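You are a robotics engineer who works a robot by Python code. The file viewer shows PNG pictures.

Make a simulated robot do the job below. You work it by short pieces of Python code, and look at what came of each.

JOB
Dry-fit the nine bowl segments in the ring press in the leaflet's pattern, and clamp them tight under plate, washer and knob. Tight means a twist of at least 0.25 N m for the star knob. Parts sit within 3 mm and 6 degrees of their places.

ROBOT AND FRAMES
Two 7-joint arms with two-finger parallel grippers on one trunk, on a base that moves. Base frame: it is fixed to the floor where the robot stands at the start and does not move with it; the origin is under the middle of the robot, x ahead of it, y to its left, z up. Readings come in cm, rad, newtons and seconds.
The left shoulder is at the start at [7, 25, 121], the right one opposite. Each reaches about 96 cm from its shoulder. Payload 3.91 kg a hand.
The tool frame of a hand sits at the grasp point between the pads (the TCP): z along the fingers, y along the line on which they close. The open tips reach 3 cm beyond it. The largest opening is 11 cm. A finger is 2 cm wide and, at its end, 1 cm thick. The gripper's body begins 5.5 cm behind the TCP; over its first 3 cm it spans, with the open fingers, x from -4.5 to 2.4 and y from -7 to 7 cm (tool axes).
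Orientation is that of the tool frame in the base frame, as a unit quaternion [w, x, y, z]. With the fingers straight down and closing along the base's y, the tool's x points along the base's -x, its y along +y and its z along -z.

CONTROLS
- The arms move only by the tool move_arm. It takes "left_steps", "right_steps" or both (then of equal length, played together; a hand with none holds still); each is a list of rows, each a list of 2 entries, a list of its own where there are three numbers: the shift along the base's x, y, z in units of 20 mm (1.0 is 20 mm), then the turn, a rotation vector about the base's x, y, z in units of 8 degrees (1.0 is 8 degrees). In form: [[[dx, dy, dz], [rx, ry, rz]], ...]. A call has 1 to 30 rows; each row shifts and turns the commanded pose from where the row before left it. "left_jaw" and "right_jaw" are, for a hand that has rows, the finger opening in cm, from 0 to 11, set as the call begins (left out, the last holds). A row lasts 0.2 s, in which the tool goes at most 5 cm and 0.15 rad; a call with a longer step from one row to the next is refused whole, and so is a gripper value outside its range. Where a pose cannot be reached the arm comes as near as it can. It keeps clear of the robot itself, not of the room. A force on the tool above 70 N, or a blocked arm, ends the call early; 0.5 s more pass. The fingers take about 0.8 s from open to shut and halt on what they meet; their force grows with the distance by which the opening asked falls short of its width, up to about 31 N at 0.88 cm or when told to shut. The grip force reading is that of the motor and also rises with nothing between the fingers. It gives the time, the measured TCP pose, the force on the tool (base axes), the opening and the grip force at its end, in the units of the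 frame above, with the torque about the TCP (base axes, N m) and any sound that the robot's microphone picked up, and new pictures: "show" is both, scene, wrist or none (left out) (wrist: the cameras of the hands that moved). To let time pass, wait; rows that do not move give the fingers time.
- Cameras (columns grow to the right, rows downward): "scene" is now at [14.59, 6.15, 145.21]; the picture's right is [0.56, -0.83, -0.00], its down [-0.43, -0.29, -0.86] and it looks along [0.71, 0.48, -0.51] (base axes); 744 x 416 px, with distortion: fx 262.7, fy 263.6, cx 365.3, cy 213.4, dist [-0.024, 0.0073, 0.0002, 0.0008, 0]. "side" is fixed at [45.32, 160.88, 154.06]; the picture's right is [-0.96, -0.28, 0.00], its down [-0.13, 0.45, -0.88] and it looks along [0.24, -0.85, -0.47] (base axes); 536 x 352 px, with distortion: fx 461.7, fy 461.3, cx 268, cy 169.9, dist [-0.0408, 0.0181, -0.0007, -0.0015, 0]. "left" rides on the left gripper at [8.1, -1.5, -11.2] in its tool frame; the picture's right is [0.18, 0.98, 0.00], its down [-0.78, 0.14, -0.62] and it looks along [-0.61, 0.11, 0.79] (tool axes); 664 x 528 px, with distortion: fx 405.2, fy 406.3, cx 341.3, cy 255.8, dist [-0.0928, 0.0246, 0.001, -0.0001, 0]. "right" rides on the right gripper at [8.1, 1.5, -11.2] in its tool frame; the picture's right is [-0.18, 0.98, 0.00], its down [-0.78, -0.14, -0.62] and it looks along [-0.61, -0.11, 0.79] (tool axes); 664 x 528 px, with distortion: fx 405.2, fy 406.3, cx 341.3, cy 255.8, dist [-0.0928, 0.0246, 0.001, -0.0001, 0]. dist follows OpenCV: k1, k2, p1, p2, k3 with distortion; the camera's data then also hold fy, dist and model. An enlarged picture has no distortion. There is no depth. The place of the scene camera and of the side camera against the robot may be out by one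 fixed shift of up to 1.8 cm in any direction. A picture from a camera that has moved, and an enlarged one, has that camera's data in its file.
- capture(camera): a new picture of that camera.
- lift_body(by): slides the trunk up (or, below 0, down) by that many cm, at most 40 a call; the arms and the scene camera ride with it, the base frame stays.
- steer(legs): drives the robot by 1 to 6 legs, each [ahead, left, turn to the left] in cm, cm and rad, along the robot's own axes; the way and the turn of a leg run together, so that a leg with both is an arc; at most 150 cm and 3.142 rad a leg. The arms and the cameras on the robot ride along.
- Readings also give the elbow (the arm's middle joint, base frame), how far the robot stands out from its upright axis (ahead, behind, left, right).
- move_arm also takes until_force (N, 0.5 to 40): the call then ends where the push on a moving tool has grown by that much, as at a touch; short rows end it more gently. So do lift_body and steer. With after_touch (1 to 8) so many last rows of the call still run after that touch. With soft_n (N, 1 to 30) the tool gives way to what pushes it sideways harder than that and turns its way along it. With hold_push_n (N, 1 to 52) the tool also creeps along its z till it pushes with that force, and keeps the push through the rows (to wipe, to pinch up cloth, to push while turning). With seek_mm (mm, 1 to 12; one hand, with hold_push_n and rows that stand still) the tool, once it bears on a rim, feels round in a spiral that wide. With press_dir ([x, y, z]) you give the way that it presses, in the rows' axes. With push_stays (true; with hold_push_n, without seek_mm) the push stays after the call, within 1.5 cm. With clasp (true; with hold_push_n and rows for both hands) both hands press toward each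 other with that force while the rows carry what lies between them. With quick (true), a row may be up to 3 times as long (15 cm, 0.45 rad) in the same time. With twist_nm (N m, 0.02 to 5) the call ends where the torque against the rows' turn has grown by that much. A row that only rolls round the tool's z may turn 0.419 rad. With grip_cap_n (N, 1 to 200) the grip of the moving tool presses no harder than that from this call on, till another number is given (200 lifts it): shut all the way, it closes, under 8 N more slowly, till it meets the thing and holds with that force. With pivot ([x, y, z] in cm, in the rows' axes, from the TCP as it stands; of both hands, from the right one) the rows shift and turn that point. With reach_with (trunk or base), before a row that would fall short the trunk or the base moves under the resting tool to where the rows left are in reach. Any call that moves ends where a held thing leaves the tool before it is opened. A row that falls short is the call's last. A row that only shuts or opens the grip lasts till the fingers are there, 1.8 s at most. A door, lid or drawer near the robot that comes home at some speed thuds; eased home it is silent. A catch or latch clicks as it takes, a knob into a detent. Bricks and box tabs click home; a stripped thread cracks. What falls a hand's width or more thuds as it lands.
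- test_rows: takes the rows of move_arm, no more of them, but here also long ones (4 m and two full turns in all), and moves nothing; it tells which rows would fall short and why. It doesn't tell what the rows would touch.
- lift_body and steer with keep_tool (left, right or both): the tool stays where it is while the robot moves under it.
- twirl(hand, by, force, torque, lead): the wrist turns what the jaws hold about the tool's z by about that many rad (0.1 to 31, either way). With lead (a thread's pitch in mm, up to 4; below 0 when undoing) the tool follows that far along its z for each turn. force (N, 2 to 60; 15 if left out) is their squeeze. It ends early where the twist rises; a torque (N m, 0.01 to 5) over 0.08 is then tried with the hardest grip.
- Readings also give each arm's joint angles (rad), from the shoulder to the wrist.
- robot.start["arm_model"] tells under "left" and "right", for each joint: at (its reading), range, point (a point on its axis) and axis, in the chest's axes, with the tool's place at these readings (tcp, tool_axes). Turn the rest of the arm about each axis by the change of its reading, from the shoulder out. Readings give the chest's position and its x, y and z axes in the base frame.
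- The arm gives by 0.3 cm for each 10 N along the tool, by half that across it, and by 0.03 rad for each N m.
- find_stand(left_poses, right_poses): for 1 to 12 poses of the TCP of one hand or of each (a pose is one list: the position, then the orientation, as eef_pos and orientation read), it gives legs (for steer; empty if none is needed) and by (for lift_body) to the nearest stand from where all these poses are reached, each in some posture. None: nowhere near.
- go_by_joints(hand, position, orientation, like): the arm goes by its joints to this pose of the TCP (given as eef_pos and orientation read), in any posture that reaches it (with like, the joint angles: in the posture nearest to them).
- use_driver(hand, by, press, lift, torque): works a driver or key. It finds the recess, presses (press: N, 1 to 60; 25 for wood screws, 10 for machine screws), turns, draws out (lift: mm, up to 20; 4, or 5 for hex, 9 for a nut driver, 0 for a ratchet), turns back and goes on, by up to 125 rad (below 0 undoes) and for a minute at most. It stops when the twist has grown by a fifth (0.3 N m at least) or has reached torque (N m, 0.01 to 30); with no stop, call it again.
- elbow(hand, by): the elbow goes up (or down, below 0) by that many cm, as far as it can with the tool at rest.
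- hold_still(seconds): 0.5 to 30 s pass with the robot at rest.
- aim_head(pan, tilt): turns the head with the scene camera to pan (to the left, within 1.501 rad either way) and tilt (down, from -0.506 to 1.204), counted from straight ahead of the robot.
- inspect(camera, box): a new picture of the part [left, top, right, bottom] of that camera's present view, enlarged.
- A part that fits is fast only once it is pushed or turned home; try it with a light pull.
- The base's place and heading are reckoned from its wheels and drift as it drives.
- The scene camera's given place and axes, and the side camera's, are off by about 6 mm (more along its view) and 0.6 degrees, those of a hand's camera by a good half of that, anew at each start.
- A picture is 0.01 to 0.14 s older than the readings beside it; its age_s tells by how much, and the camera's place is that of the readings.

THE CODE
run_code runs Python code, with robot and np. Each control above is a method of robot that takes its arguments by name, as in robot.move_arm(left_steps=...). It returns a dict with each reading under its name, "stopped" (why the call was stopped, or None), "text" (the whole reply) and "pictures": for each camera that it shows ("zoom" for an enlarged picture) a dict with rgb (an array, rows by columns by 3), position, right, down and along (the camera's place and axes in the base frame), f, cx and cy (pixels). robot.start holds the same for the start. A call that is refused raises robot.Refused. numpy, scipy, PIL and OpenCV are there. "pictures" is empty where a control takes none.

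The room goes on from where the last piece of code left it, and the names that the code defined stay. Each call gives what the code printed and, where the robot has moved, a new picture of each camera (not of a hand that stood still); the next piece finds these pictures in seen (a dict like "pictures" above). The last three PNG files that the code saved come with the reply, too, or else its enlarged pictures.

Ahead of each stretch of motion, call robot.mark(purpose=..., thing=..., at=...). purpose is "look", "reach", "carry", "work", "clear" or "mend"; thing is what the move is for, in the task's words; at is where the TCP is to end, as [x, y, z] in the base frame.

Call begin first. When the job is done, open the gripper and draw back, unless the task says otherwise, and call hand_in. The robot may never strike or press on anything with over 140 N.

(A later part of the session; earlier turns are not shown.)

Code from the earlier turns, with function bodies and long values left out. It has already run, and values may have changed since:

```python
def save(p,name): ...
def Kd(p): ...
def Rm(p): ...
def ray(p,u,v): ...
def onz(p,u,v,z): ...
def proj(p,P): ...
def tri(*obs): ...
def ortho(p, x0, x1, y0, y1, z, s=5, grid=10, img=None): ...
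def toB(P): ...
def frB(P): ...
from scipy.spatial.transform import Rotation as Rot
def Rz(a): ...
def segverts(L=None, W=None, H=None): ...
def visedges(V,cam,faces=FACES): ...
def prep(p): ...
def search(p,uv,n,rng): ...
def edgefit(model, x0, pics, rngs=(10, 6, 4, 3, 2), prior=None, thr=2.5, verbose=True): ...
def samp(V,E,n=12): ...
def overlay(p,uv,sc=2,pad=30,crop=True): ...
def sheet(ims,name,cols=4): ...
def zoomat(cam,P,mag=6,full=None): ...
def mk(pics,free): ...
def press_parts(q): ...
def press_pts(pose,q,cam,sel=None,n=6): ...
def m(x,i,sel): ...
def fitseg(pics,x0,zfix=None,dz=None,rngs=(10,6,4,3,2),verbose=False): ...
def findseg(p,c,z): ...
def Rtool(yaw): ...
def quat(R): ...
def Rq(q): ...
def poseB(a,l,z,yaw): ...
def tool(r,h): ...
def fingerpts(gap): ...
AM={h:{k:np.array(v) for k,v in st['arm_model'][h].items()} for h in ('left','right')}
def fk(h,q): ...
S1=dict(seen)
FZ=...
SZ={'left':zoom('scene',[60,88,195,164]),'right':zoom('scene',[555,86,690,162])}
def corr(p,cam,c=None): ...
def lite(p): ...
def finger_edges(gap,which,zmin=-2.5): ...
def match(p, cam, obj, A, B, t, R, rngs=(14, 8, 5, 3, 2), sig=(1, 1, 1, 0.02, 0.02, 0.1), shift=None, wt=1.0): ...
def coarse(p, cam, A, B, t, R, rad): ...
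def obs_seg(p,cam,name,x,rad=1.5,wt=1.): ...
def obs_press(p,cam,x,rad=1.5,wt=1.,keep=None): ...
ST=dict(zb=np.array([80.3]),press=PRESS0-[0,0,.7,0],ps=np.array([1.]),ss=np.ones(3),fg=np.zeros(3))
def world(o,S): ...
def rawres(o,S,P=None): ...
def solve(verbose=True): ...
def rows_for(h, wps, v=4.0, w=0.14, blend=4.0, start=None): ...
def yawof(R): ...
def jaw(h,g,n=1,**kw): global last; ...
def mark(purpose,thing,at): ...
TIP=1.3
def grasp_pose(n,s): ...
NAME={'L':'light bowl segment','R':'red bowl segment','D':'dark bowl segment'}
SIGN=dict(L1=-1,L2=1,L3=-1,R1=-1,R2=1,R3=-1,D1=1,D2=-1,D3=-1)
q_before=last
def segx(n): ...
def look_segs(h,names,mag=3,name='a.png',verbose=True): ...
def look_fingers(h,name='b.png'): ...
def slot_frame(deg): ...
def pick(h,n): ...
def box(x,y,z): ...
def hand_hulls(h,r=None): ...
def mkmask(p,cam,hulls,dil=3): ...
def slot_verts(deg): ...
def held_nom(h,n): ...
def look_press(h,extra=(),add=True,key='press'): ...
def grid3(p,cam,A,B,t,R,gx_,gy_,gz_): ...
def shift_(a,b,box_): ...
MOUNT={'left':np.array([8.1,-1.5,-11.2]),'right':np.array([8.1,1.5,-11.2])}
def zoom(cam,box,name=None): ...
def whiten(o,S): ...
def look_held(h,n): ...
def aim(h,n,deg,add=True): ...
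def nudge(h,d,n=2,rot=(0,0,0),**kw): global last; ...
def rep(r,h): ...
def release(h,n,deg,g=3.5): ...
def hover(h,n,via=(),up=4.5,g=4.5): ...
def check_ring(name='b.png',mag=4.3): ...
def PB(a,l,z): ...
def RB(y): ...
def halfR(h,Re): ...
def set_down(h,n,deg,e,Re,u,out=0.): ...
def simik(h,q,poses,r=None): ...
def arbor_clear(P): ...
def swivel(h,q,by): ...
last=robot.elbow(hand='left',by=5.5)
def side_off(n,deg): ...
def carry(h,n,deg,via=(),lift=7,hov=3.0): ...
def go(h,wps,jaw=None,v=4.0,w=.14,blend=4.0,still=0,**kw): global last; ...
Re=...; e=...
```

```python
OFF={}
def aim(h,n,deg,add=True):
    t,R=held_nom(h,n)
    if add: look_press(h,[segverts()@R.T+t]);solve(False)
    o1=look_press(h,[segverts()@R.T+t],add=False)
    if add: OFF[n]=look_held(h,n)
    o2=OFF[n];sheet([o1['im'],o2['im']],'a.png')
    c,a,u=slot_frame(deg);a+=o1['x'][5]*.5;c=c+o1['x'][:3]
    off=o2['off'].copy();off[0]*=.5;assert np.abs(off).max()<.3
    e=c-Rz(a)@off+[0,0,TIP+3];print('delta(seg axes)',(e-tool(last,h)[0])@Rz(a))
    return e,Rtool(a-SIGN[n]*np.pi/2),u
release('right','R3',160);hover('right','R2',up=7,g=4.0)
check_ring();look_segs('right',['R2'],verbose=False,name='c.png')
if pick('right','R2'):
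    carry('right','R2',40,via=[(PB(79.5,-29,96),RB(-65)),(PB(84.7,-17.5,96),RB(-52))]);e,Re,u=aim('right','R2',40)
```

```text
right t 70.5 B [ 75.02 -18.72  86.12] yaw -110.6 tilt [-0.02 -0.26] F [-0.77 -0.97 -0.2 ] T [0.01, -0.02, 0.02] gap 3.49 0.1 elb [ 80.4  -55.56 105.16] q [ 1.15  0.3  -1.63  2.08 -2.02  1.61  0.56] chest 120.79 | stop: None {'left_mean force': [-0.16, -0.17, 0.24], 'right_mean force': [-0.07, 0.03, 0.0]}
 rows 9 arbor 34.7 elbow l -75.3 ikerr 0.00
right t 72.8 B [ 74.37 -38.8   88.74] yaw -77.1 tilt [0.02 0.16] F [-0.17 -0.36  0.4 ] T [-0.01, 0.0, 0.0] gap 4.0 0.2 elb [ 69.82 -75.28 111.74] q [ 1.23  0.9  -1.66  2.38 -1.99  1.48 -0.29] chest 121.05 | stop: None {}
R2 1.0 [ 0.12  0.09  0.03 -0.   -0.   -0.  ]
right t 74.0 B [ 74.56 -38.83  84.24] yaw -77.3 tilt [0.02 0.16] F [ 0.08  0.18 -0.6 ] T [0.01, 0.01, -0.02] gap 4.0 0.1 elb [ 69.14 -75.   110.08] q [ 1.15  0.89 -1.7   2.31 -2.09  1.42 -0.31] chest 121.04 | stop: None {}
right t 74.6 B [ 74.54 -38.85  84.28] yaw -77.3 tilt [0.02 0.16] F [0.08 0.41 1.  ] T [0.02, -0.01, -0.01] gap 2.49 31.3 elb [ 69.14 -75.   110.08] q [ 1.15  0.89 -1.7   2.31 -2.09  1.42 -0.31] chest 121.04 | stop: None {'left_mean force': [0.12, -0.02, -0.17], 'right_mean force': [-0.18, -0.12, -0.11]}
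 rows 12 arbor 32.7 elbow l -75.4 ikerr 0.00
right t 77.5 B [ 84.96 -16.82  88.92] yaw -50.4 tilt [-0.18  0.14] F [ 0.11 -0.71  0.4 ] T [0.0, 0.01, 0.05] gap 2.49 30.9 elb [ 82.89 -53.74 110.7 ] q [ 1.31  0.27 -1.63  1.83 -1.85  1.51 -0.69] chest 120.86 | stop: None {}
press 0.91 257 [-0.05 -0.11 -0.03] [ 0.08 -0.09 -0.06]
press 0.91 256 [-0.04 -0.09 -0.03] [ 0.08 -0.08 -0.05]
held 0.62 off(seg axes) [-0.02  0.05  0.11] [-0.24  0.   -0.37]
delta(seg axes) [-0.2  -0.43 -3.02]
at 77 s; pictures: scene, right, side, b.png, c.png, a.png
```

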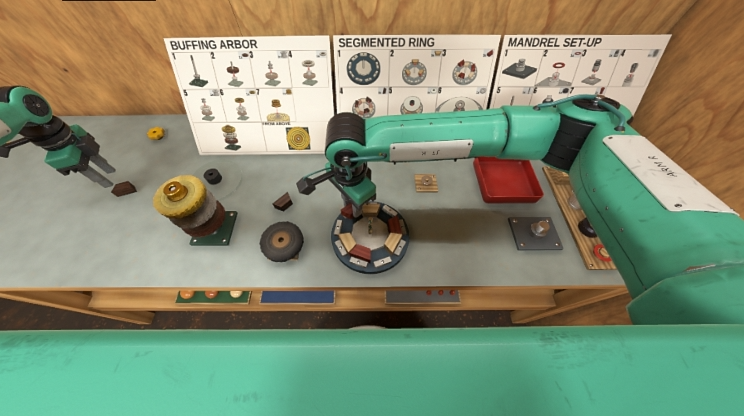

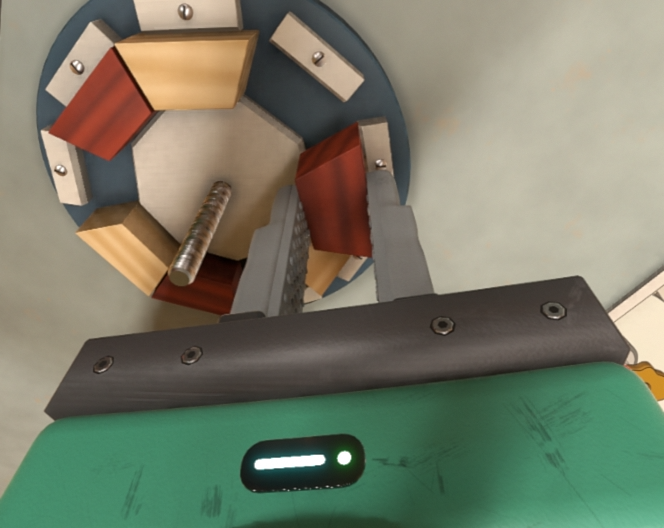

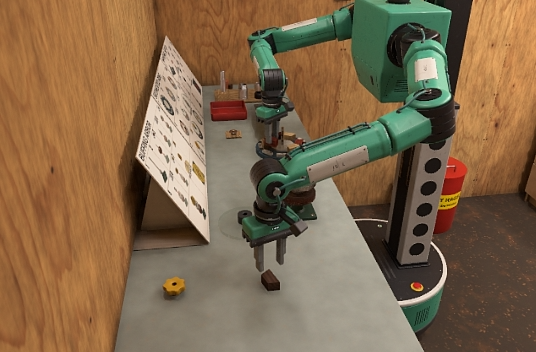

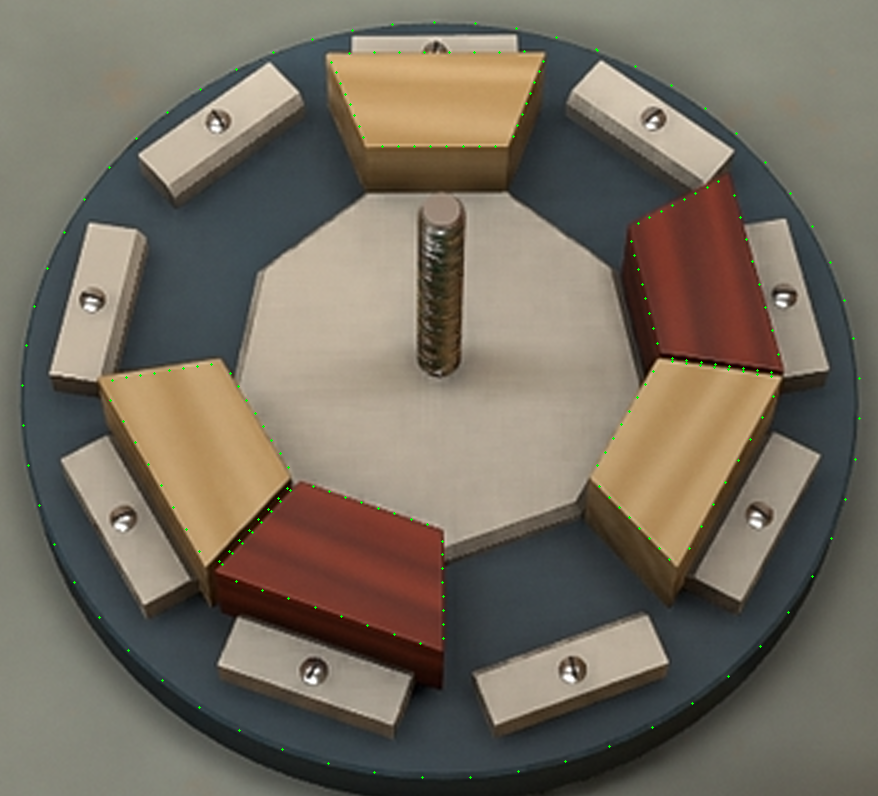

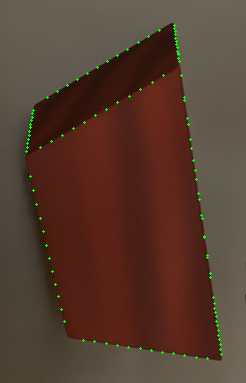

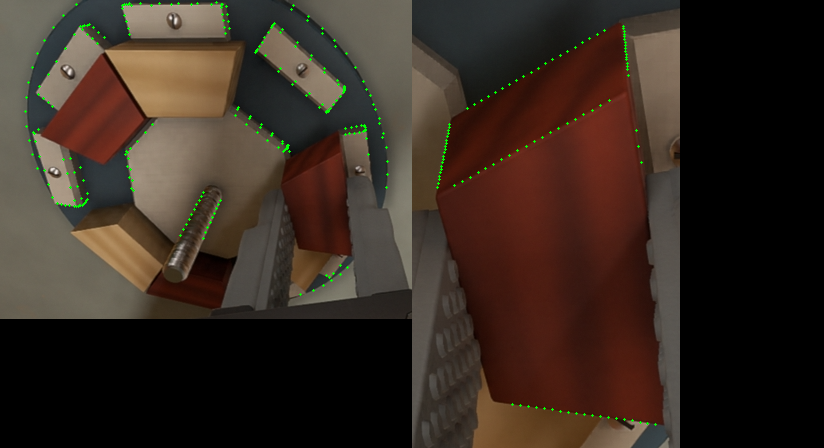

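```python
o_=side_off('R2',40)
print(set_down('right','R2',40,e+o_*.25,Re,o_*.6,1.))
pr=dict(S1['right']);t_,R_=tool(q_before,'right');pr['position']=t_+R_@MOUNT['right'];pr=corr(pr,'right');sc1=corr(S1['scene'],'scene')
fz=dict(FZ['right'][0]);fz['position']=t_+R_@MOUNT['right'];fz=corr(fz,'right')
X,e_=tri((fz,195,160),(sc1,609.5,165));print('handle',toB(X),e_)
X,e_=tri((fz,408,296),(corr(SZ['right'],'scene'),234,305));print('mandrel',toB(X),e_)
print('bench end',[toB(onz(pr,*uv,ST['zb'][0])) for uv in [(1,137),(110,296)]],[toB(onz(fz,*uv,ST['zb'][0])) for uv in [(2,208),(108,350)]],toB(segx('D3')[:3]))
```

```text
right t 79.6 B [ 84.99 -17.12  86.24] yaw -50.4 tilt [-0.27  0.21] F [-0.57 -0.29 -1.3 ] T [0.02, -0.03, 0.0] gap 2.49 30.8 elb [ 82.36 -54.1  109.27] q [ 1.28  0.27 -1.66  1.8  -1.89  1.48 -0.7 ] chest 120.86 | stop: None {}
press 0.93 220 [-0.09  0.01 -0.01] [ 0.07 -0.18  0.2 ]
delta(seg axes) [-0.   -0.07 -0.33]
right t 80.2 B [ 85.19 -17.13  86.04] yaw -50.4 tilt [-0.09  0.07] F [1.5  1.84 0.6 ] T [0.08, -0.02, 0.05] gap 2.49 31.0 elb [ 82.25 -54.15 109.49] q [ 1.27  0.27 -1.66  1.8  -1.89  1.47 -0.7 ] chest 120.87 | stop: None {}
press 0.88 201 [ 0.12  0.1  -0.08] [ 0.08 -0.11  0.1 ]
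delta(seg axes) [ 0.06  0.   -0.19]
True
handle [ 97.61 -86.07  85.95] [0.31, 0.31]
mandrel [ 97.94 -76.06  94.59] [0.09, 0.09]
bench end [array([  85.23, -100.03,   79.94]), array([ 109.81, -100.16,   79.94])] [array([101.56, -99.98,  79.94]), array([ 110.1 , -100.  ,   79.94])] [ 95.17 -93.42  79.94]
at 80 s; pictures: scene, right, side, a.png
```

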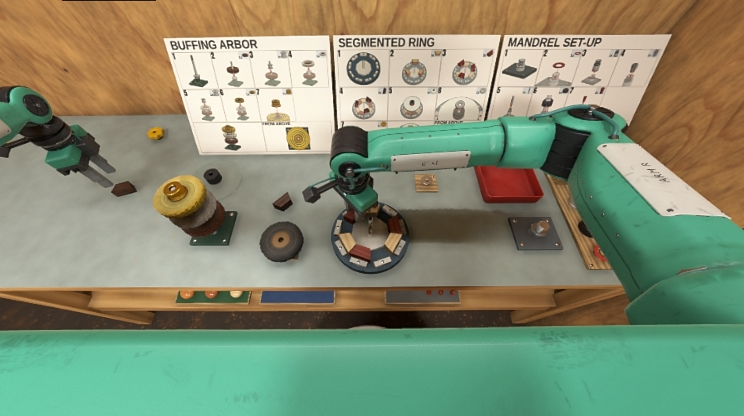

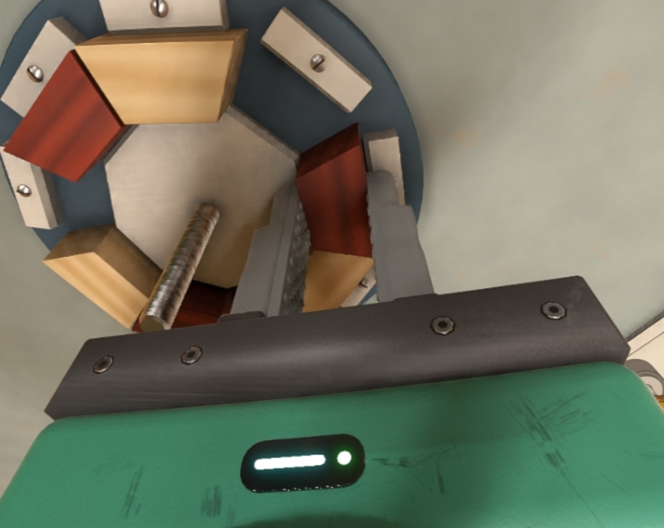

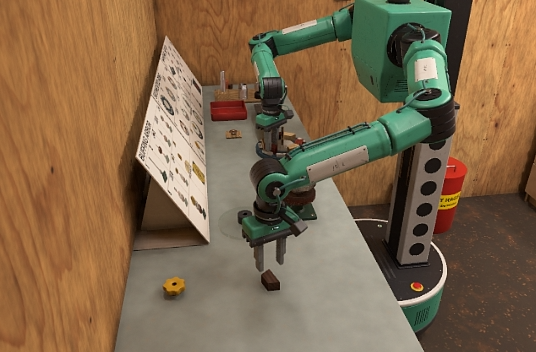

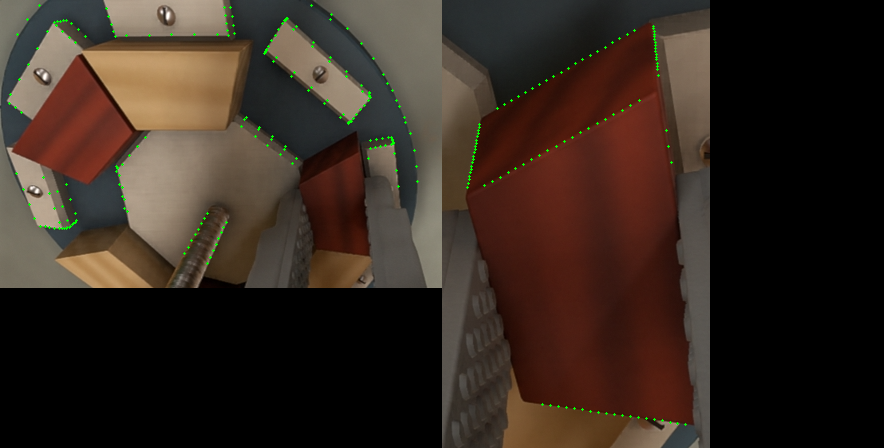

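```python
def d3_pose():
    x=ST['D3'];u=np.array([np.cos(x[2]),np.sin(x[2]),0]);R=Rot.from_rotvec(np.cross([0,0,-1.],u)*np.radians(6)).as_matrix()@Rtool(x[2]+np.pi/2)
    return np.array([x[0],x[1],ST['zb'][0]+1.85+.16])-R[:,2]*2.45,R
g3,R3_=d3_pose();print(toB(g3),toB(R3_[:,2]))
t,R=tool(last,'right');W=[(t+[0,0,9],None),(PB(88,-45,99),RB(-35)),(PB(90,-80,100),R3_),(g3-R3_[:,2]*13,R3_),(g3-R3_[:,2]*5.5,R3_)]
rows,ps=rows_for('right',W,blend=3);print(len(rows),robot.test_rows(right_steps=rows+[[(R3_[:,2]*5.5/2).tolist(),[0,0,0]]])['text'])
Hh=np.concatenate([box((-2.4,2.4),(-5.8,5.8),(-10,-5.5))])@R3_.T+g3;print(toB(Hh).min(0),toB(Hh).max(0))
release('right','R2',40);mark('reach',NAME['D'],g3);go('right',W,jaw=4.2,blend=3)
check_ring();look_segs('right',['D3'],verbose=False)
```

```text
[ 95.22 -93.17  84.38] [-0.02 -0.1  -0.99]
25 right hand would fall short: row 22, 23, 24, 25, 26 (row 22: joint 7 at its end (1 is at the shoulder); short by 0.8 cm and 0.0 rad; another posture of the arm reaches the last pose; with reach_with the robot looks for a place from which the rows are in reach)
[ 91.9  -98.71  89.25] [ 98.83 -86.03  94.93]
right t 80.7 B [ 85.03 -17.15  85.89] yaw -50.5 tilt [-0.26 -0.52] F [-0.25  0.89  0.3 ] T [-0.01, -0.02, -0.04] gap 3.48 0.2 elb [ 82.33 -53.96 109.48] q [ 1.28  0.27 -1.66  1.8  -1.89  1.48 -0.7 ] chest 120.86 | stop: None {'left_mean force': [0.21, 0.24, -0.37], 'right_mean force': [0.16, 0.56, 0.18]}
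 rows 25 arbor 32.2 elbow l -84.1 ikerr 0.00
right t 86.4 B [ 94.8  -89.21  97.91] yaw -10.5 tilt [-1.04 -5.56] F [ 0.02 -0.45 -0.7 ] T [0.02, 0.02, 0.02] gap 4.18 0.1 elb [ 57.97 -83.29 121.19] q [ 1.62  1.29 -1.74  1.24 -1.61  1.46 -3.  ] chest 120.92 | stop: None {'right hand out of reach, approached as far as the arm can': 'row 22 (row 22: joint 7 at its end (1 is at the shoulder); short by 1.4 cm and 0.0 rad)'}
D3 0.91 [ 0.17  0.11 -0.2   0.    0.   -0.01]
at 86 s; pictures: scene, right, side, b.png, a.png
```

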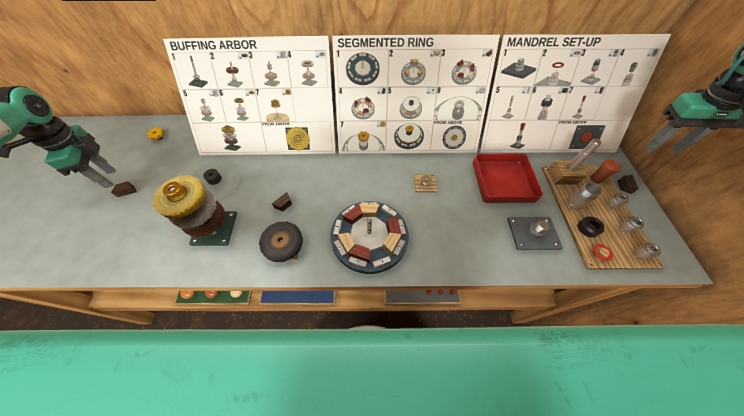

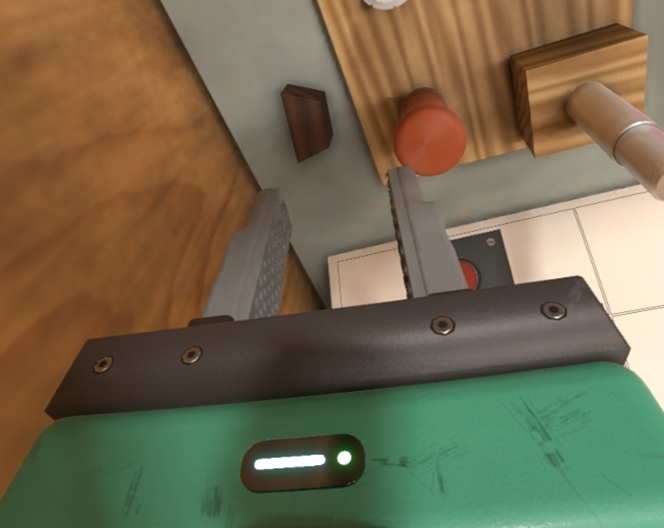

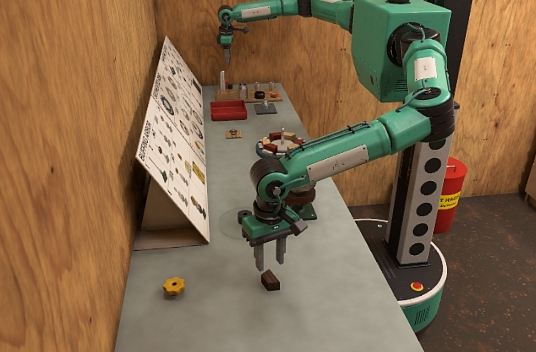

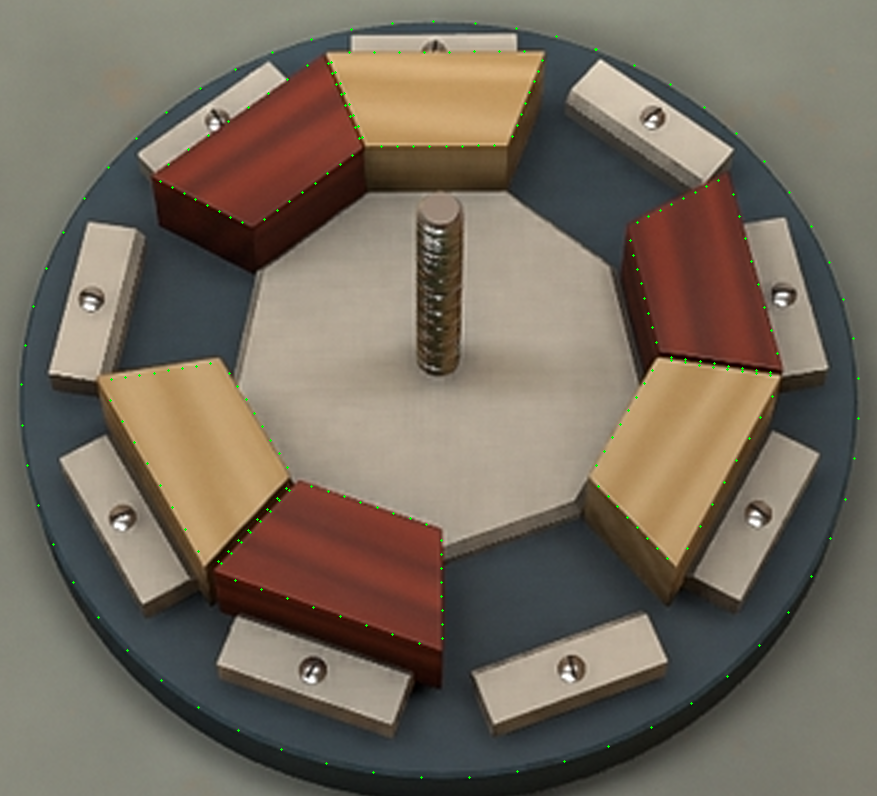

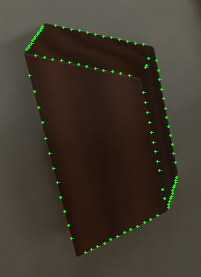

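```python
pz=corr(zoom('right',[140,0,664,300]),'right');save(pz,'a.png')
ps_=dict(seen['right']);t_,R_=tool(last,'right');ps_['position']=t_+R_@MOUNT['right'];ps_=corr(ps_,'right')
print('wall',[toB(onz(ps_,*uv,ST['zb'][0])) for uv in [(162,3),(255,180)]],'handle',toB(tri((ps_,431,144),(fz,195,162))[0]))
g3,R3_=d3_pose()
for dy in (-2,-3,-4,-5,-6):
    Ry=Rz(np.radians(dy))@R3_;rows,ps=rows_for('right',[(g3-Ry[:,2]*10,Ry),(g3,Ry)],blend=2)
    o=simik('right',last['right_joint angles'],ps);print(dy,robot.test_rows(right_steps=rows)['text'][:100],o[-1][0],o[-1][1][3],min(q[6] for q,_,_ in o))
```

```text
wall [array([ 84.73, -99.83,  79.94]), array([  98.73, -100.05,   79.94])] handle [ 96.95 -85.48  86.99]
-2 right hand would fall short: row 2, 3, 4, 5 (row 2: joint 7 at its end (1 is at the shoulder); short [ 1.35  1.15 -1.78  0.93 -1.51  1.19 -3.  ] [ 62.71 -80.92 116.59] -3.00197
-3 right hand would fall short: row 2, 3, 4, 5 (row 2: joint 7 at its end (1 is at the shoulder); short [ 1.35  1.14 -1.78  0.93 -1.5   1.2  -3.  ] [ 62.76 -80.9  116.59] -3.00197
-4 right hand would fall short: row 3, 4, 5 (row 3: joint 7 at its end (1 is at the shoulder); short by [ 1.35  1.14 -1.78  0.92 -1.5   1.2  -3.  ] [ 62.8  -80.87 116.6 ] -3.00197
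-5 right hand would fall short: row 4, 5 (row 4: joint 7 at its end (1 is at the shoulder); short by 2. [ 1.36  1.14 -1.78  0.92 -1.5   1.2  -3.  ] [ 62.85 -80.85 116.6 ] -3.00197
-6 right hand would fall short: row 5 (row 5: joint 7 at its end (1 is at the shoulder); short by 2.5 c [ 1.36  1.14 -1.78  0.92 -1.5   1.2  -3.  ] [ 62.89 -80.83 116.61] -3.00197
at 86 s; pictures: scene, side, a.png
```

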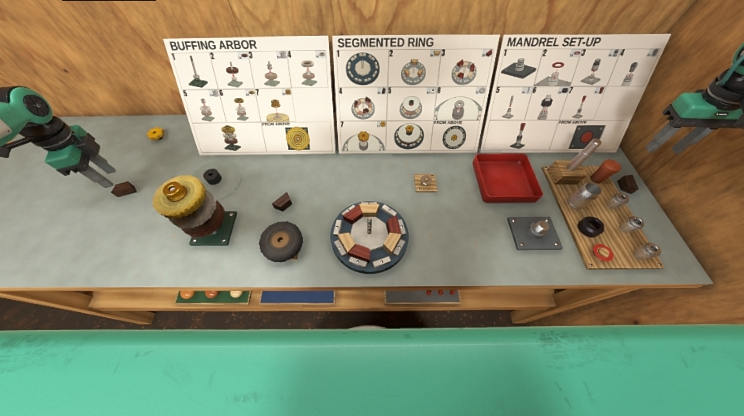

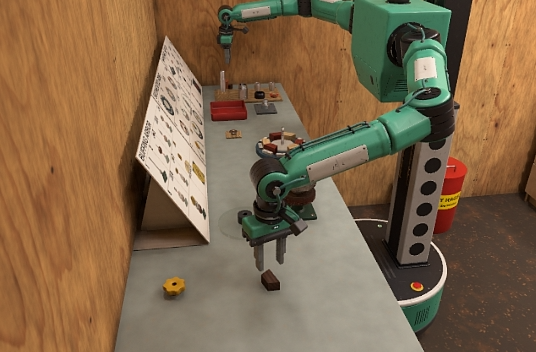

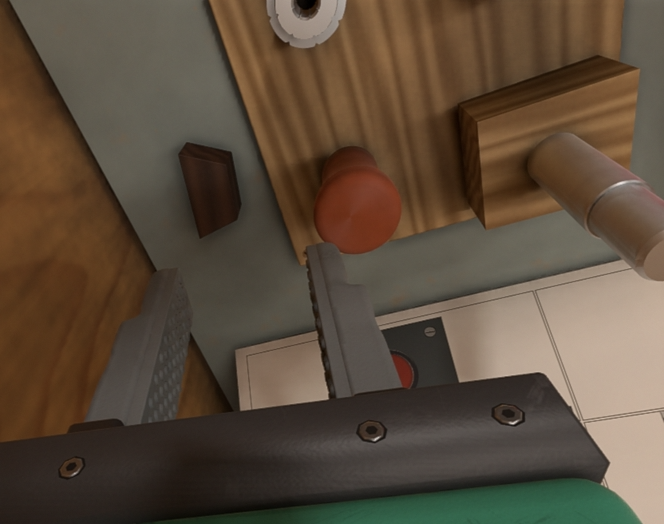

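```python
def d3_pose(pitch,tilt=1.5):
    x=ST['D3'];u=np.array([np.cos(x[2]),np.sin(x[2]),0]);R=Rot.from_rotvec(np.cross([0,0,-1.],u)*np.radians(tilt)).as_matrix()@Rtool(x[2]+np.pi/2)@Rot.from_rotvec([0,-np.radians(pitch),0]).as_matrix()
    return np.array([x[0],x[1],ST['zb'][0]+TIP+.05])-R[:,2]*3,R
for pit in (10,14,18,22):
    g3,Ry=d3_pose(pit);rows,ps=rows_for('right',[(g3+PB(0,1.5,9),Ry),(g3+PB(0,.3,4),Ry),(g3,Ry)],blend=2)
    o=simik('right',last['right_joint angles'],ps);print(pit,toB(Ry[:,2]),robot.test_rows(right_steps=rows)['text'][:100],o[-1][0],o[-1][1][3],o[-1][1][5],min(P[3][1] for q,P,_ in o))
    Hh=box((-2.3,2.3),(-5.7,5.7),(-10,-5.5))@Ry.T+g3;print(toB(Hh).min(0),toB(Hh).max(0),toB(g3+Ry@MOUNT['right']))
```

```text
10 [ 0.17 -0.06 -0.98] right hand would fall short: row 2, 3, 4, 6 (row 2: joint 7 at its end (1 is at the shoulder); short [ 1.32  1.26 -1.74  1.06 -1.46  1.   -3.  ] [ 58.65 -82.71 117.05] [ 91.59 -92.12 102.95] -83.58001617818488
[ 89.78 -98.91  89.11] [ 97.12 -86.62  94.64] [ 85.32 -89.63  93.82]
14 [ 0.23 -0.07 -0.97] right hand would fall short: row 3, 4, 6 (row 3: joint 7 at its end (1 is at the shoulder); short by [ 1.33  1.29 -1.77  1.12 -1.46  0.91 -3.  ] [ 57.28 -83.22 117.46] [ 90.12 -91.84 102.63] -84.06692838805984
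[ 88.94 -98.79  88.83] [ 96.52 -86.47  94.61] [ 84.48 -89.49  93.07]
18 [ 0.3  -0.08 -0.95] right hand would fall short: row 4, 5 (row 4: joint 7 at its end (1 is at the shoulder); short by 1. [ 1.33  1.33 -1.79  1.17 -1.48  0.82 -3.  ] [ 56.   -83.63 117.79] [ 88.67 -91.58 102.2 ] -84.35559570547409
[ 88.13 -98.67  88.51] [ 95.92 -86.32  94.51] [ 83.69 -89.36  92.25]
22 [ 0.36 -0.09 -0.93] right hand would fall short: row 5 (row 5: joint 7 at its end (1 is at the shoulder); short by 1.3 c [ 1.33  1.36 -1.81  1.22 -1.5   0.72 -3.  ] [ 54.83 -83.97 118.06] [ 87.25 -91.32 101.68] -84.66161199726702
[ 87.34 -98.56  88.16] [ 95.31 -86.19  94.35] [ 82.96 -89.24  91.38]
at 86 s; pictures: scene, side
```

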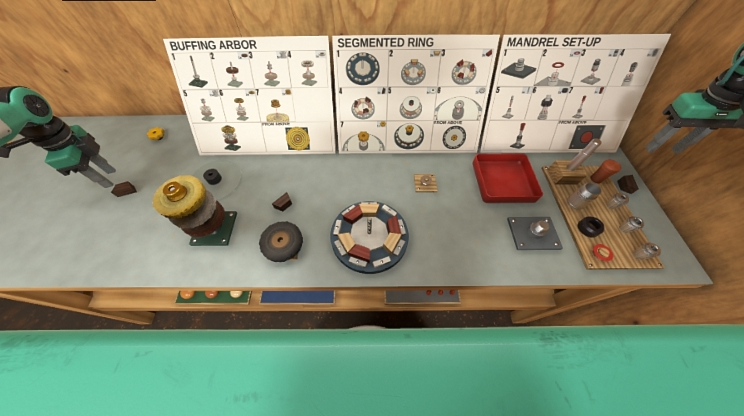

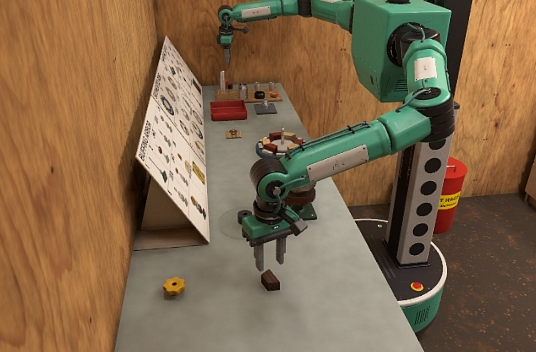

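```python
AM['right']['range'][6,0]=-4
for pit,tl,dy in ((0,1.5,0),(15,0,0),(15,0,-3),(15,1,-4),(18,0,-2),(18,0,-3),(20,0,-2),(20,0,-3),(20,1,-3),(25,0,0),(25,0,-1)):
    g3,Ry=d3_pose(pit,tl);Ry=Rz(np.radians(dy))@Ry;rows,ps=rows_for('right',[(g3+PB(0,1.5,9),Ry),(g3+PB(0,.3,4),Ry),(g3,Ry)],blend=2)
    o=simik('right',last['right_joint angles'],ps);Hh=box((-2.3,2.3),(-5.7,5.7),(-10,-5.5))@Ry.T+g3
    print(pit,tl,dy,robot.test_rows(right_steps=rows)['text'][:60],'q7 %.3f %.3f'%(o[-1][0][6],min(q[6] for q,_,_ in o)),[swivel('right',o[-1][0],b)[6].round(3) for b in (-8,-4,4)],toB(Hh).min(0))
AM['right']['range'][6,0]=-3.00197
```

```text
0 1.5 0 right hand would fall short: row 2, 3, 4 (row 2: joint 7 at  q7 -3.239 -3.239 [np.float64(-3.263), np.float64(-3.234), np.float64(-3.29)] [ 91.95 -99.2   89.64]
15 0 0 right hand would fall short: row 3, 4, 6 (row 3: joint 7 at  q7 -3.167 -3.167 [np.float64(-3.177), np.float64(-3.159), np.float64(-3.219)] [ 88.68 -98.99  88.91]
15 0 -3 right hand would fall short: row 4, 6 (row 4: joint 7 at its q7 -3.097 -3.097 [np.float64(-3.112), np.float64(-3.091), np.float64(-3.144)] [ 88.44 -98.97  88.91]
15 1 -4 right hand would fall short: row 6 (row 6: joint 7 at its en q7 -3.051 -3.051 [np.float64(-3.075), np.float64(-3.05), np.float64(-3.091)] [ 88.41 -98.81  88.8 ]
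18 0 -2 right hand would fall short: row 5 (row 5: joint 7 at its en q7 -3.100 -3.100 [np.float64(-3.115), np.float64(-3.095), np.float64(-3.149)] [ 87.91 -98.88  88.66]
18 0 -3 right hand would fall short: row 6 (row 6: joint 7 at its en q7 -3.074 -3.074 [np.float64(-3.093), np.float64(-3.071), np.float64(-3.121)] [ 87.84 -98.86  88.66]
20 0 -2 right hand would fall short: row 5 (row 5: joint 7 at its en q7 -3.086 -3.086 [np.float64(-3.104), np.float64(-3.082), np.float64(-3.134)] [ 87.52 -98.81  88.49]
20 0 -3 right hand would fall short: row 6 (row 6: joint 7 at its en q7 -3.059 -3.059 [np.float64(-3.08), np.float64(-3.057), np.float64(-3.105)] [ 87.44 -98.8   88.49]
20 1 -3 every row is in reach q7 -3.034 -3.034 [np.float64(-3.064), np.float64(-3.037), np.float64(-3.072)] [ 87.49 -98.65  88.39]
25 0 0 right hand would fall short: row 6 (row 6: joint 7 at its en q7 -3.112 -3.112 [np.float64(-3.129), np.float64(-3.106), np.float64(-3.169)] [ 86.72 -98.7   88.02]
25 0 -1 right hand would fall short: row 7 (row 7: joint 7 at its en q7 -3.080 -3.080 [np.float64(-3.102), np.float64(-3.078), np.float64(-3.133)] [ 86.64 -98.68  88.02]
at 86 s; pictures: scene, side
```

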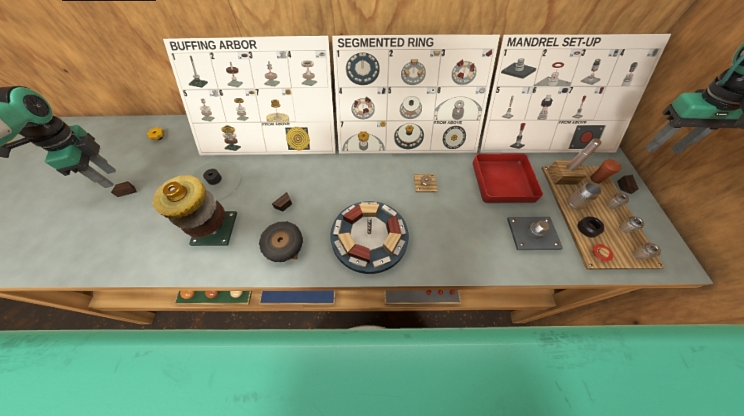

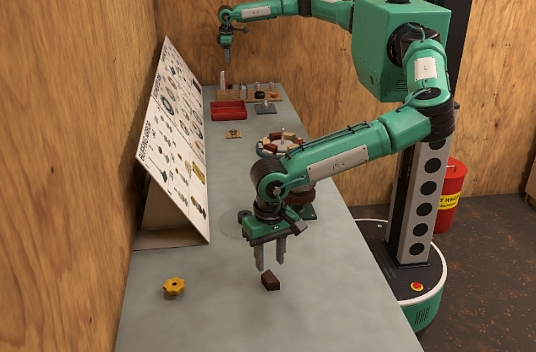

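```python
def cambox(h,t,R,Rc,hs=2.2,z0=-3.5,z1=1.):
    return (box((-hs,hs),(-hs,hs),(z0,z1))@Rc+MOUNT[h])@R.T+t
t_,R_=tool(q_before,'right');RcR=Rm(S1['right'])@R_
t_,R_=tool(last,'right');p=zoomat('scene',t_+R_@[4,0,-11.],4);V=cambox('right',t_,R_,RcR)
E=[(i,j) for i in range(8) for j in range(i) if bin(i^j).count('1')==1]
V2=box((-2.3,2.3),(-5.7,5.7),(-10,-5.5))@R_.T+t_
p2=zoomat('side',tool(last,'left')[0]+[0,0,10],3.5)
sheet([overlay(p,proj(corr(p,'scene'),np.r_[samp(V,E)[0],samp(V2,E)[0]]),1.5,crop=False),p2['rgb']],'a.png')
def d3_pose(tilt=2.5):
    x=ST['D3'];u=np.array([np.cos(x[2]),np.sin(x[2]),0]);R=Rot.from_rotvec(np.cross([0,0,-1.],u)*np.radians(tilt)).as_matrix()@Rtool(x[2]-np.pi/2)
    return np.array([x[0],x[1],ST['zb'][0]+TIP+.05])-R[:,2]*3,R
for tl in (0,2.5,4):
    g3,Ry=d3_pose(tl);print(tl,toB(cambox('right',g3,Ry,RcR)).min(0),toB(box((-2.3,2.3),(-5.7,5.7),(-10,-5.5))@Ry.T+g3).min(0))
```

```text
0 [ 99.93 -99.83  93.35] [ 91.9  -99.42  89.79]
2.5 [100.05 -99.16  93.31] [ 91.97 -99.05  89.53]
4 [100.12 -98.75  93.28] [ 92.02 -98.82  89.37]
at 86 s; pictures: none, as the robot has not moved
```

View /workdir/runs/start0/a.png

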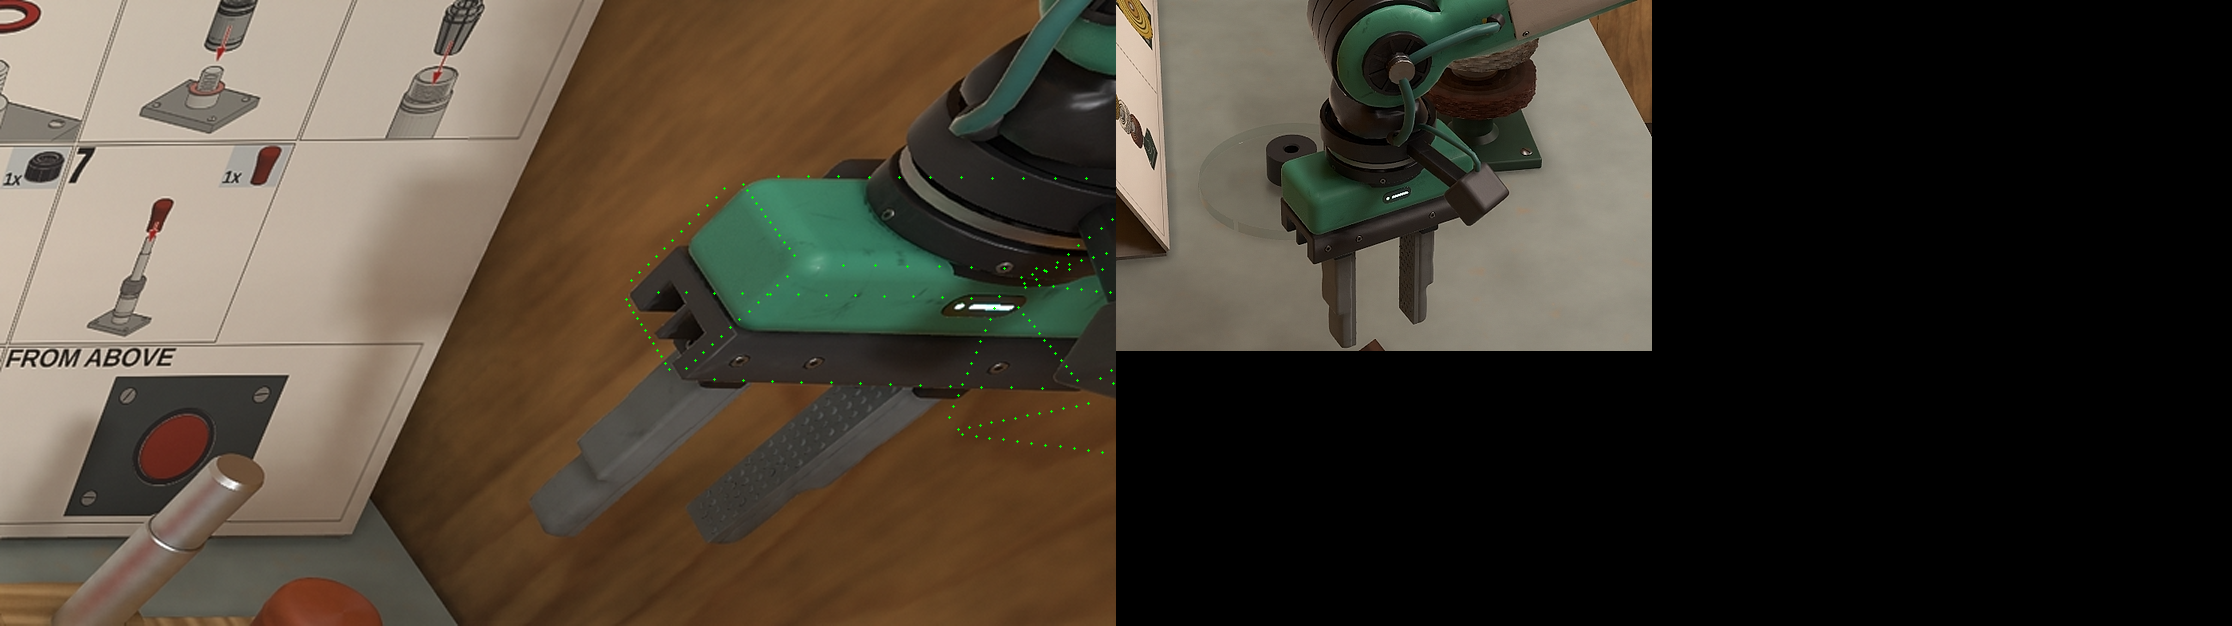

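```python
SIGN['D3']=1;g3,Ry=d3_pose();t,R=tool(last,'right')
W=[(t+PB(0,0,-.3),Rot.from_rotvec(Rot.from_matrix(Ry@Rtool(ST['D3'][2]-np.pi/2).T).as_rotvec()*1.5).as_matrix()@RB(-100)),(g3+PB(0,2.2,10),Ry),(g3+PB(0,1.5,5.5),Ry)]
rows,ps=rows_for('right',W+[(g3,Ry)],w=.148);tx=robot.test_rows(right_steps=rows)['text'];print(len(rows),tx);assert tx.startswith('every')
mark('reach',NAME['D'],g3);go('right',W,w=.148,blend=2)
look_segs('right',['D3'],verbose=False)
```

```text
26 every row is in reach
 rows 25 arbor 73.6 elbow l -82.9 ikerr 0.00
right t 91.9 B [ 94.83 -91.8   89.66] yaw 169.3 tilt [-0.48 -2.25] F [ 0.45 -0.21 -0.2 ] T [0.02, 0.02, -0.01] gap 4.18 0.1 elb [ 59.97 -82.36 118.78] q [ 1.44  1.23 -1.73  1.06 -1.51  1.3   0.01] chest 120.9 | stop: None {}
D3 0.99 [-0.03 -0.   -0.09  0.01 -0.   -0.  ]
at 92 s; pictures: scene, right, side, a.png
```

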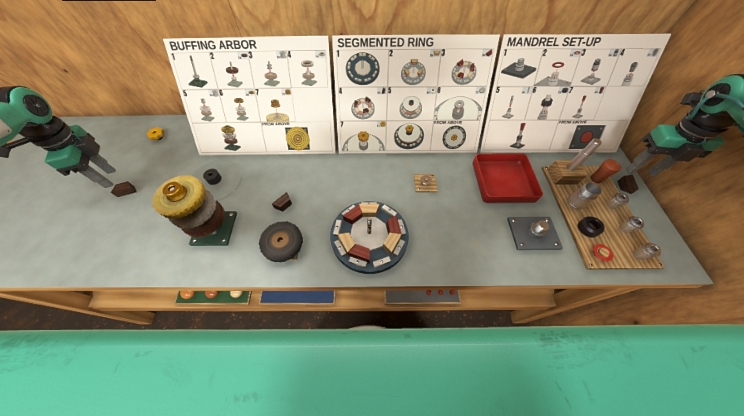

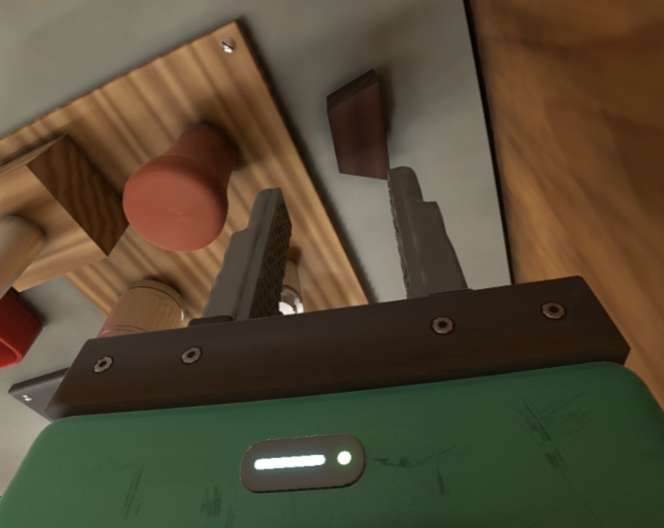

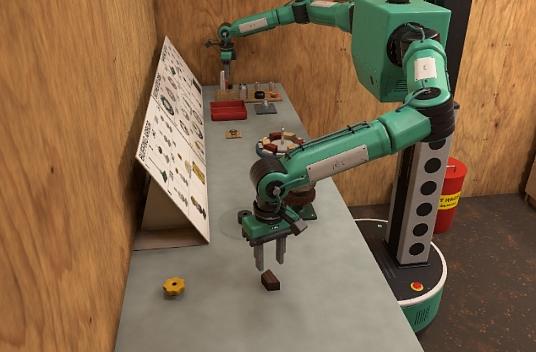

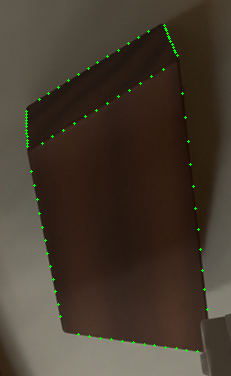

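```python
def cur(h):
    p=dict(robot.capture(camera=h)['pictures'][h]);t_,R_=tool(last,h);p['position']=t_+R_@MOUNT[h];return corr(p,h)
X,e_=tri((ps_,431,144),(cur('right'),174,207));print('handle',toB(X),e_);assert X[2]<88.5
g3,Ry=d3_pose(1.5)
r=go('right',[(g3+[0,0,3],Ry),(g3,Ry)],v=.5,blend=1,until_force=8)
if not r['stopped']:
    jaw('right',0);o=look_held('right','D3');sheet([o['im']],'b.png')
    if 2.3<last['right_finger_gap']<2.7:
        carry('right','D3',320,lift=4,via=[(PB(93,-91,97),RB(-188)),(PB(89,-82,101),RB(-180)),(PB(87,-55,98),RB(-155))]);e,Re,u=aim('right','D3',320)
```

```text
handle [ 97.18 -85.51  86.69] [0.06, 0.06]
right t 95.0 B [ 95.49 -93.4   84.22] yaw 168.7 tilt [-0.57 -1.74] F [-0.73  0.33  0.4 ] T [0.01, -0.02, 0.03] gap 4.18 0.0 elb [ 62.43 -81.11 116.3 ] q [ 1.32  1.15 -1.72  0.89 -1.44  1.21 -0.08] chest 120.89 | stop: None {}
right t 95.8 B [ 95.28 -93.38  84.37] yaw 168.8 tilt [-0.42 -1.67] F [-0.72  0.11  0.8 ] T [0.0, 0.01, 0.0] gap 2.52 30.7 elb [ 62.39 -81.28 116.11] q [ 1.32  1.16 -1.72  0.9  -1.44  1.21 -0.07] chest 120.89 | stop: None {'left_mean force': [0.01, 0.19, 0.25], 'right_mean force': [-0.04, -0.1, 0.14]}
held 0.62 off(seg axes) [-0.02 -0.11 -0.03] [0.52 1.17 0.33]
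 rows 23 arbor 40.4 elbow l -84.6 ikerr 0.00
right t 101.6 B [ 85.43 -25.47  88.8 ] yaw -130.3 tilt [0.2  0.16] F [-0.1   0.27  0.1 ] T [0.04, -0.01, 0.0] gap 2.52 31.2 elb [ 81.31 -61.51 115.65] q [ 1.44  0.47 -1.77  1.96 -1.79  1.37  0.65] chest 120.93 | stop: None {}
press 0.89 225 [-0.01 -0.06 -0.04] [-0.21  0.03  0.11]
press 0.89 224 [-0.01 -0.05 -0.03] [-0.21  0.03  0.1 ]
held 0.61 off(seg axes) [-0.08 -0.16 -0.01] [0.   1.97 0.03]
delta(seg axes) [-0.71  0.41 -2.79]
at 102 s; pictures: scene, right, side, b.png, a.png
```

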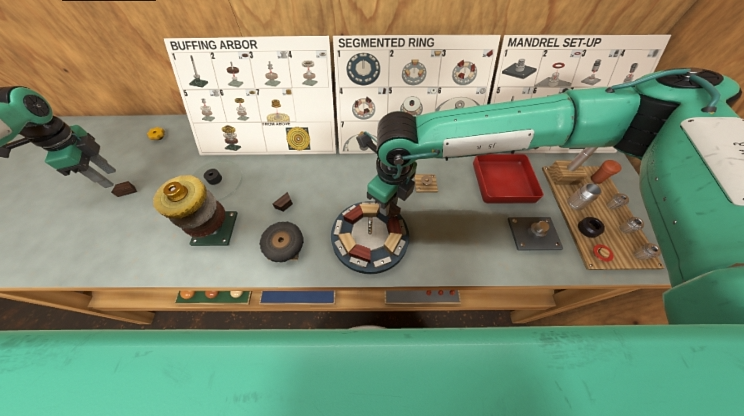

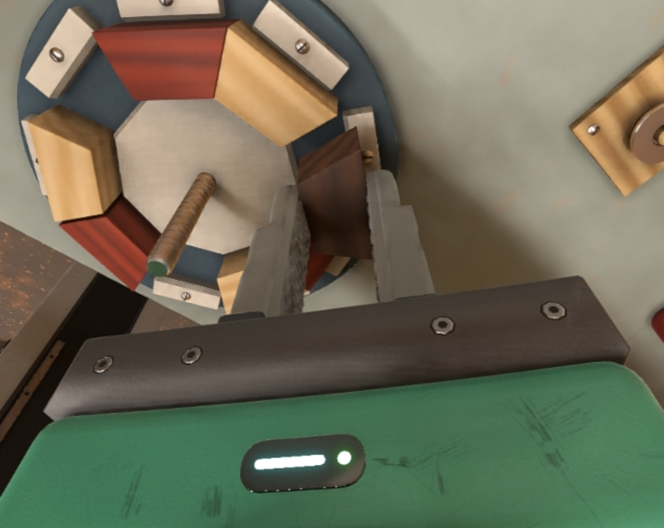

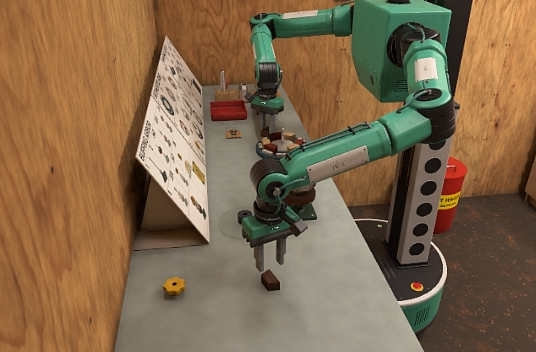

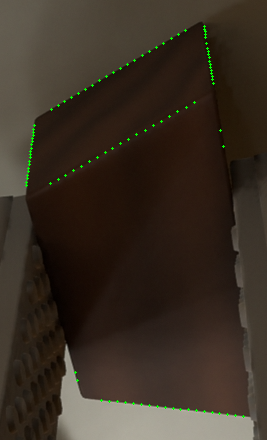

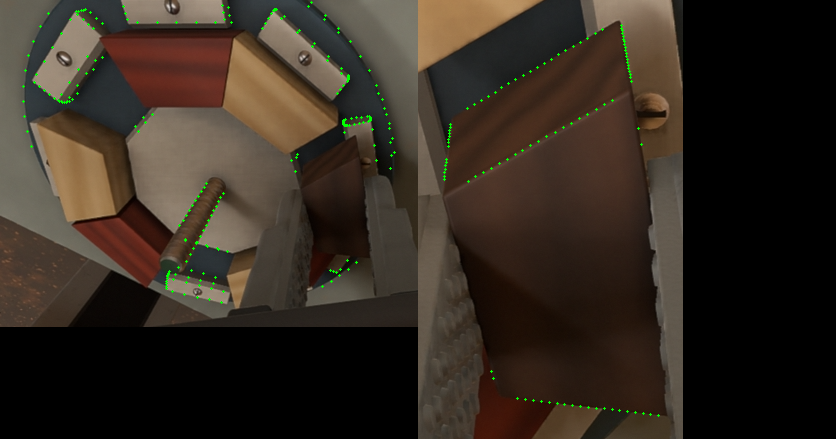

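```python
def set_wedge(h,n,deg,e,Re,u,bias=0.):
    tg=np.array([-u[1],u[0],0]);Rh=halfR(h,Re);o=u*.55+tg*bias
    r=go(h,[(e+o+[0,0,2.6],Rh),(e+o+[0,0,1.5],Rh)],v=.5,blend=.1,until_force=6)
    e,Re,u=aim(h,n,deg,add=False)
    if r['stopped']: return False
    Rh=halfR(h,Re);r=go(h,[(e+[0,0,1.15],Rh),(e+[0,0,.4],Rh)],v=.45,blend=.1,until_force=8)
    e,Re,u=aim(h,n,deg,add=False);d=e-tool(last,h)[0]
    if r['stopped'] or np.linalg.norm(d[:2])>.35 or d[2]<-.7: return False
    nudge(h,d+[0,0,.05]);e,Re,u=aim(h,n,deg,add=False);d=e-tool(last,h)[0]
    return np.linalg.norm(d[:2])<.13 and d[2]>-.28
OFF['D3']['off'][0]*=1.5
print(set_wedge('right','D3',320,e,Re,u))
```

```text
right t 103.0 B [ 85.57 -24.7   87.71] yaw -130.3 tilt [0.09 0.14] F [-0.16  0.84  0.1 ] T [-0.01, 0.0, -0.01] gap 2.52 30.8 elb [ 81.37 -61.1  115.02] q [ 1.42  0.45 -1.78  1.93 -1.81  1.36  0.65] chest 120.92 | stop: None {}
press 0.89 228 [ 0.    0.14 -0.03] [-0.19 -0.02  0.04]
delta(seg axes) [-0.41 -0.13 -1.7 ]
right t 104.3 B [ 85.26 -24.49  86.34] yaw -130.3 tilt [0.2  0.16] F [ 0.79  0.52 -0.3 ] T [0.02, -0.01, -0.03] gap 2.52 30.8 elb [ 81.19 -60.69 114.14] q [ 1.4   0.44 -1.79  1.93 -1.83  1.35  0.66] chest 120.93 | stop: None {}
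press 0.88 212 [ 0.08  0.11 -0.12] [-0.36  0.02  0.16]
delta(seg axes) [ 0.04 -0.05 -0.43]
right t 104.8 B [ 85.19 -24.58  86.18] yaw -130.3 tilt [0.09 0.14] F [-0.38 -0.82  3.1 ] T [-0.13, -0.01, -0.04] gap 2.52 30.8 elb [ 81.68 -60.56 114.06] q [ 1.39  0.44 -1.8   1.93 -1.84  1.34  0.66] chest 120.93 | stop: None {}
press 0.84 201 [0.01 0.11 0.02] [-0.32  0.04  0.09]
delta(seg axes) [-0.02  0.02 -0.12]
True
at 105 s; pictures: scene, right, side, a.png
```

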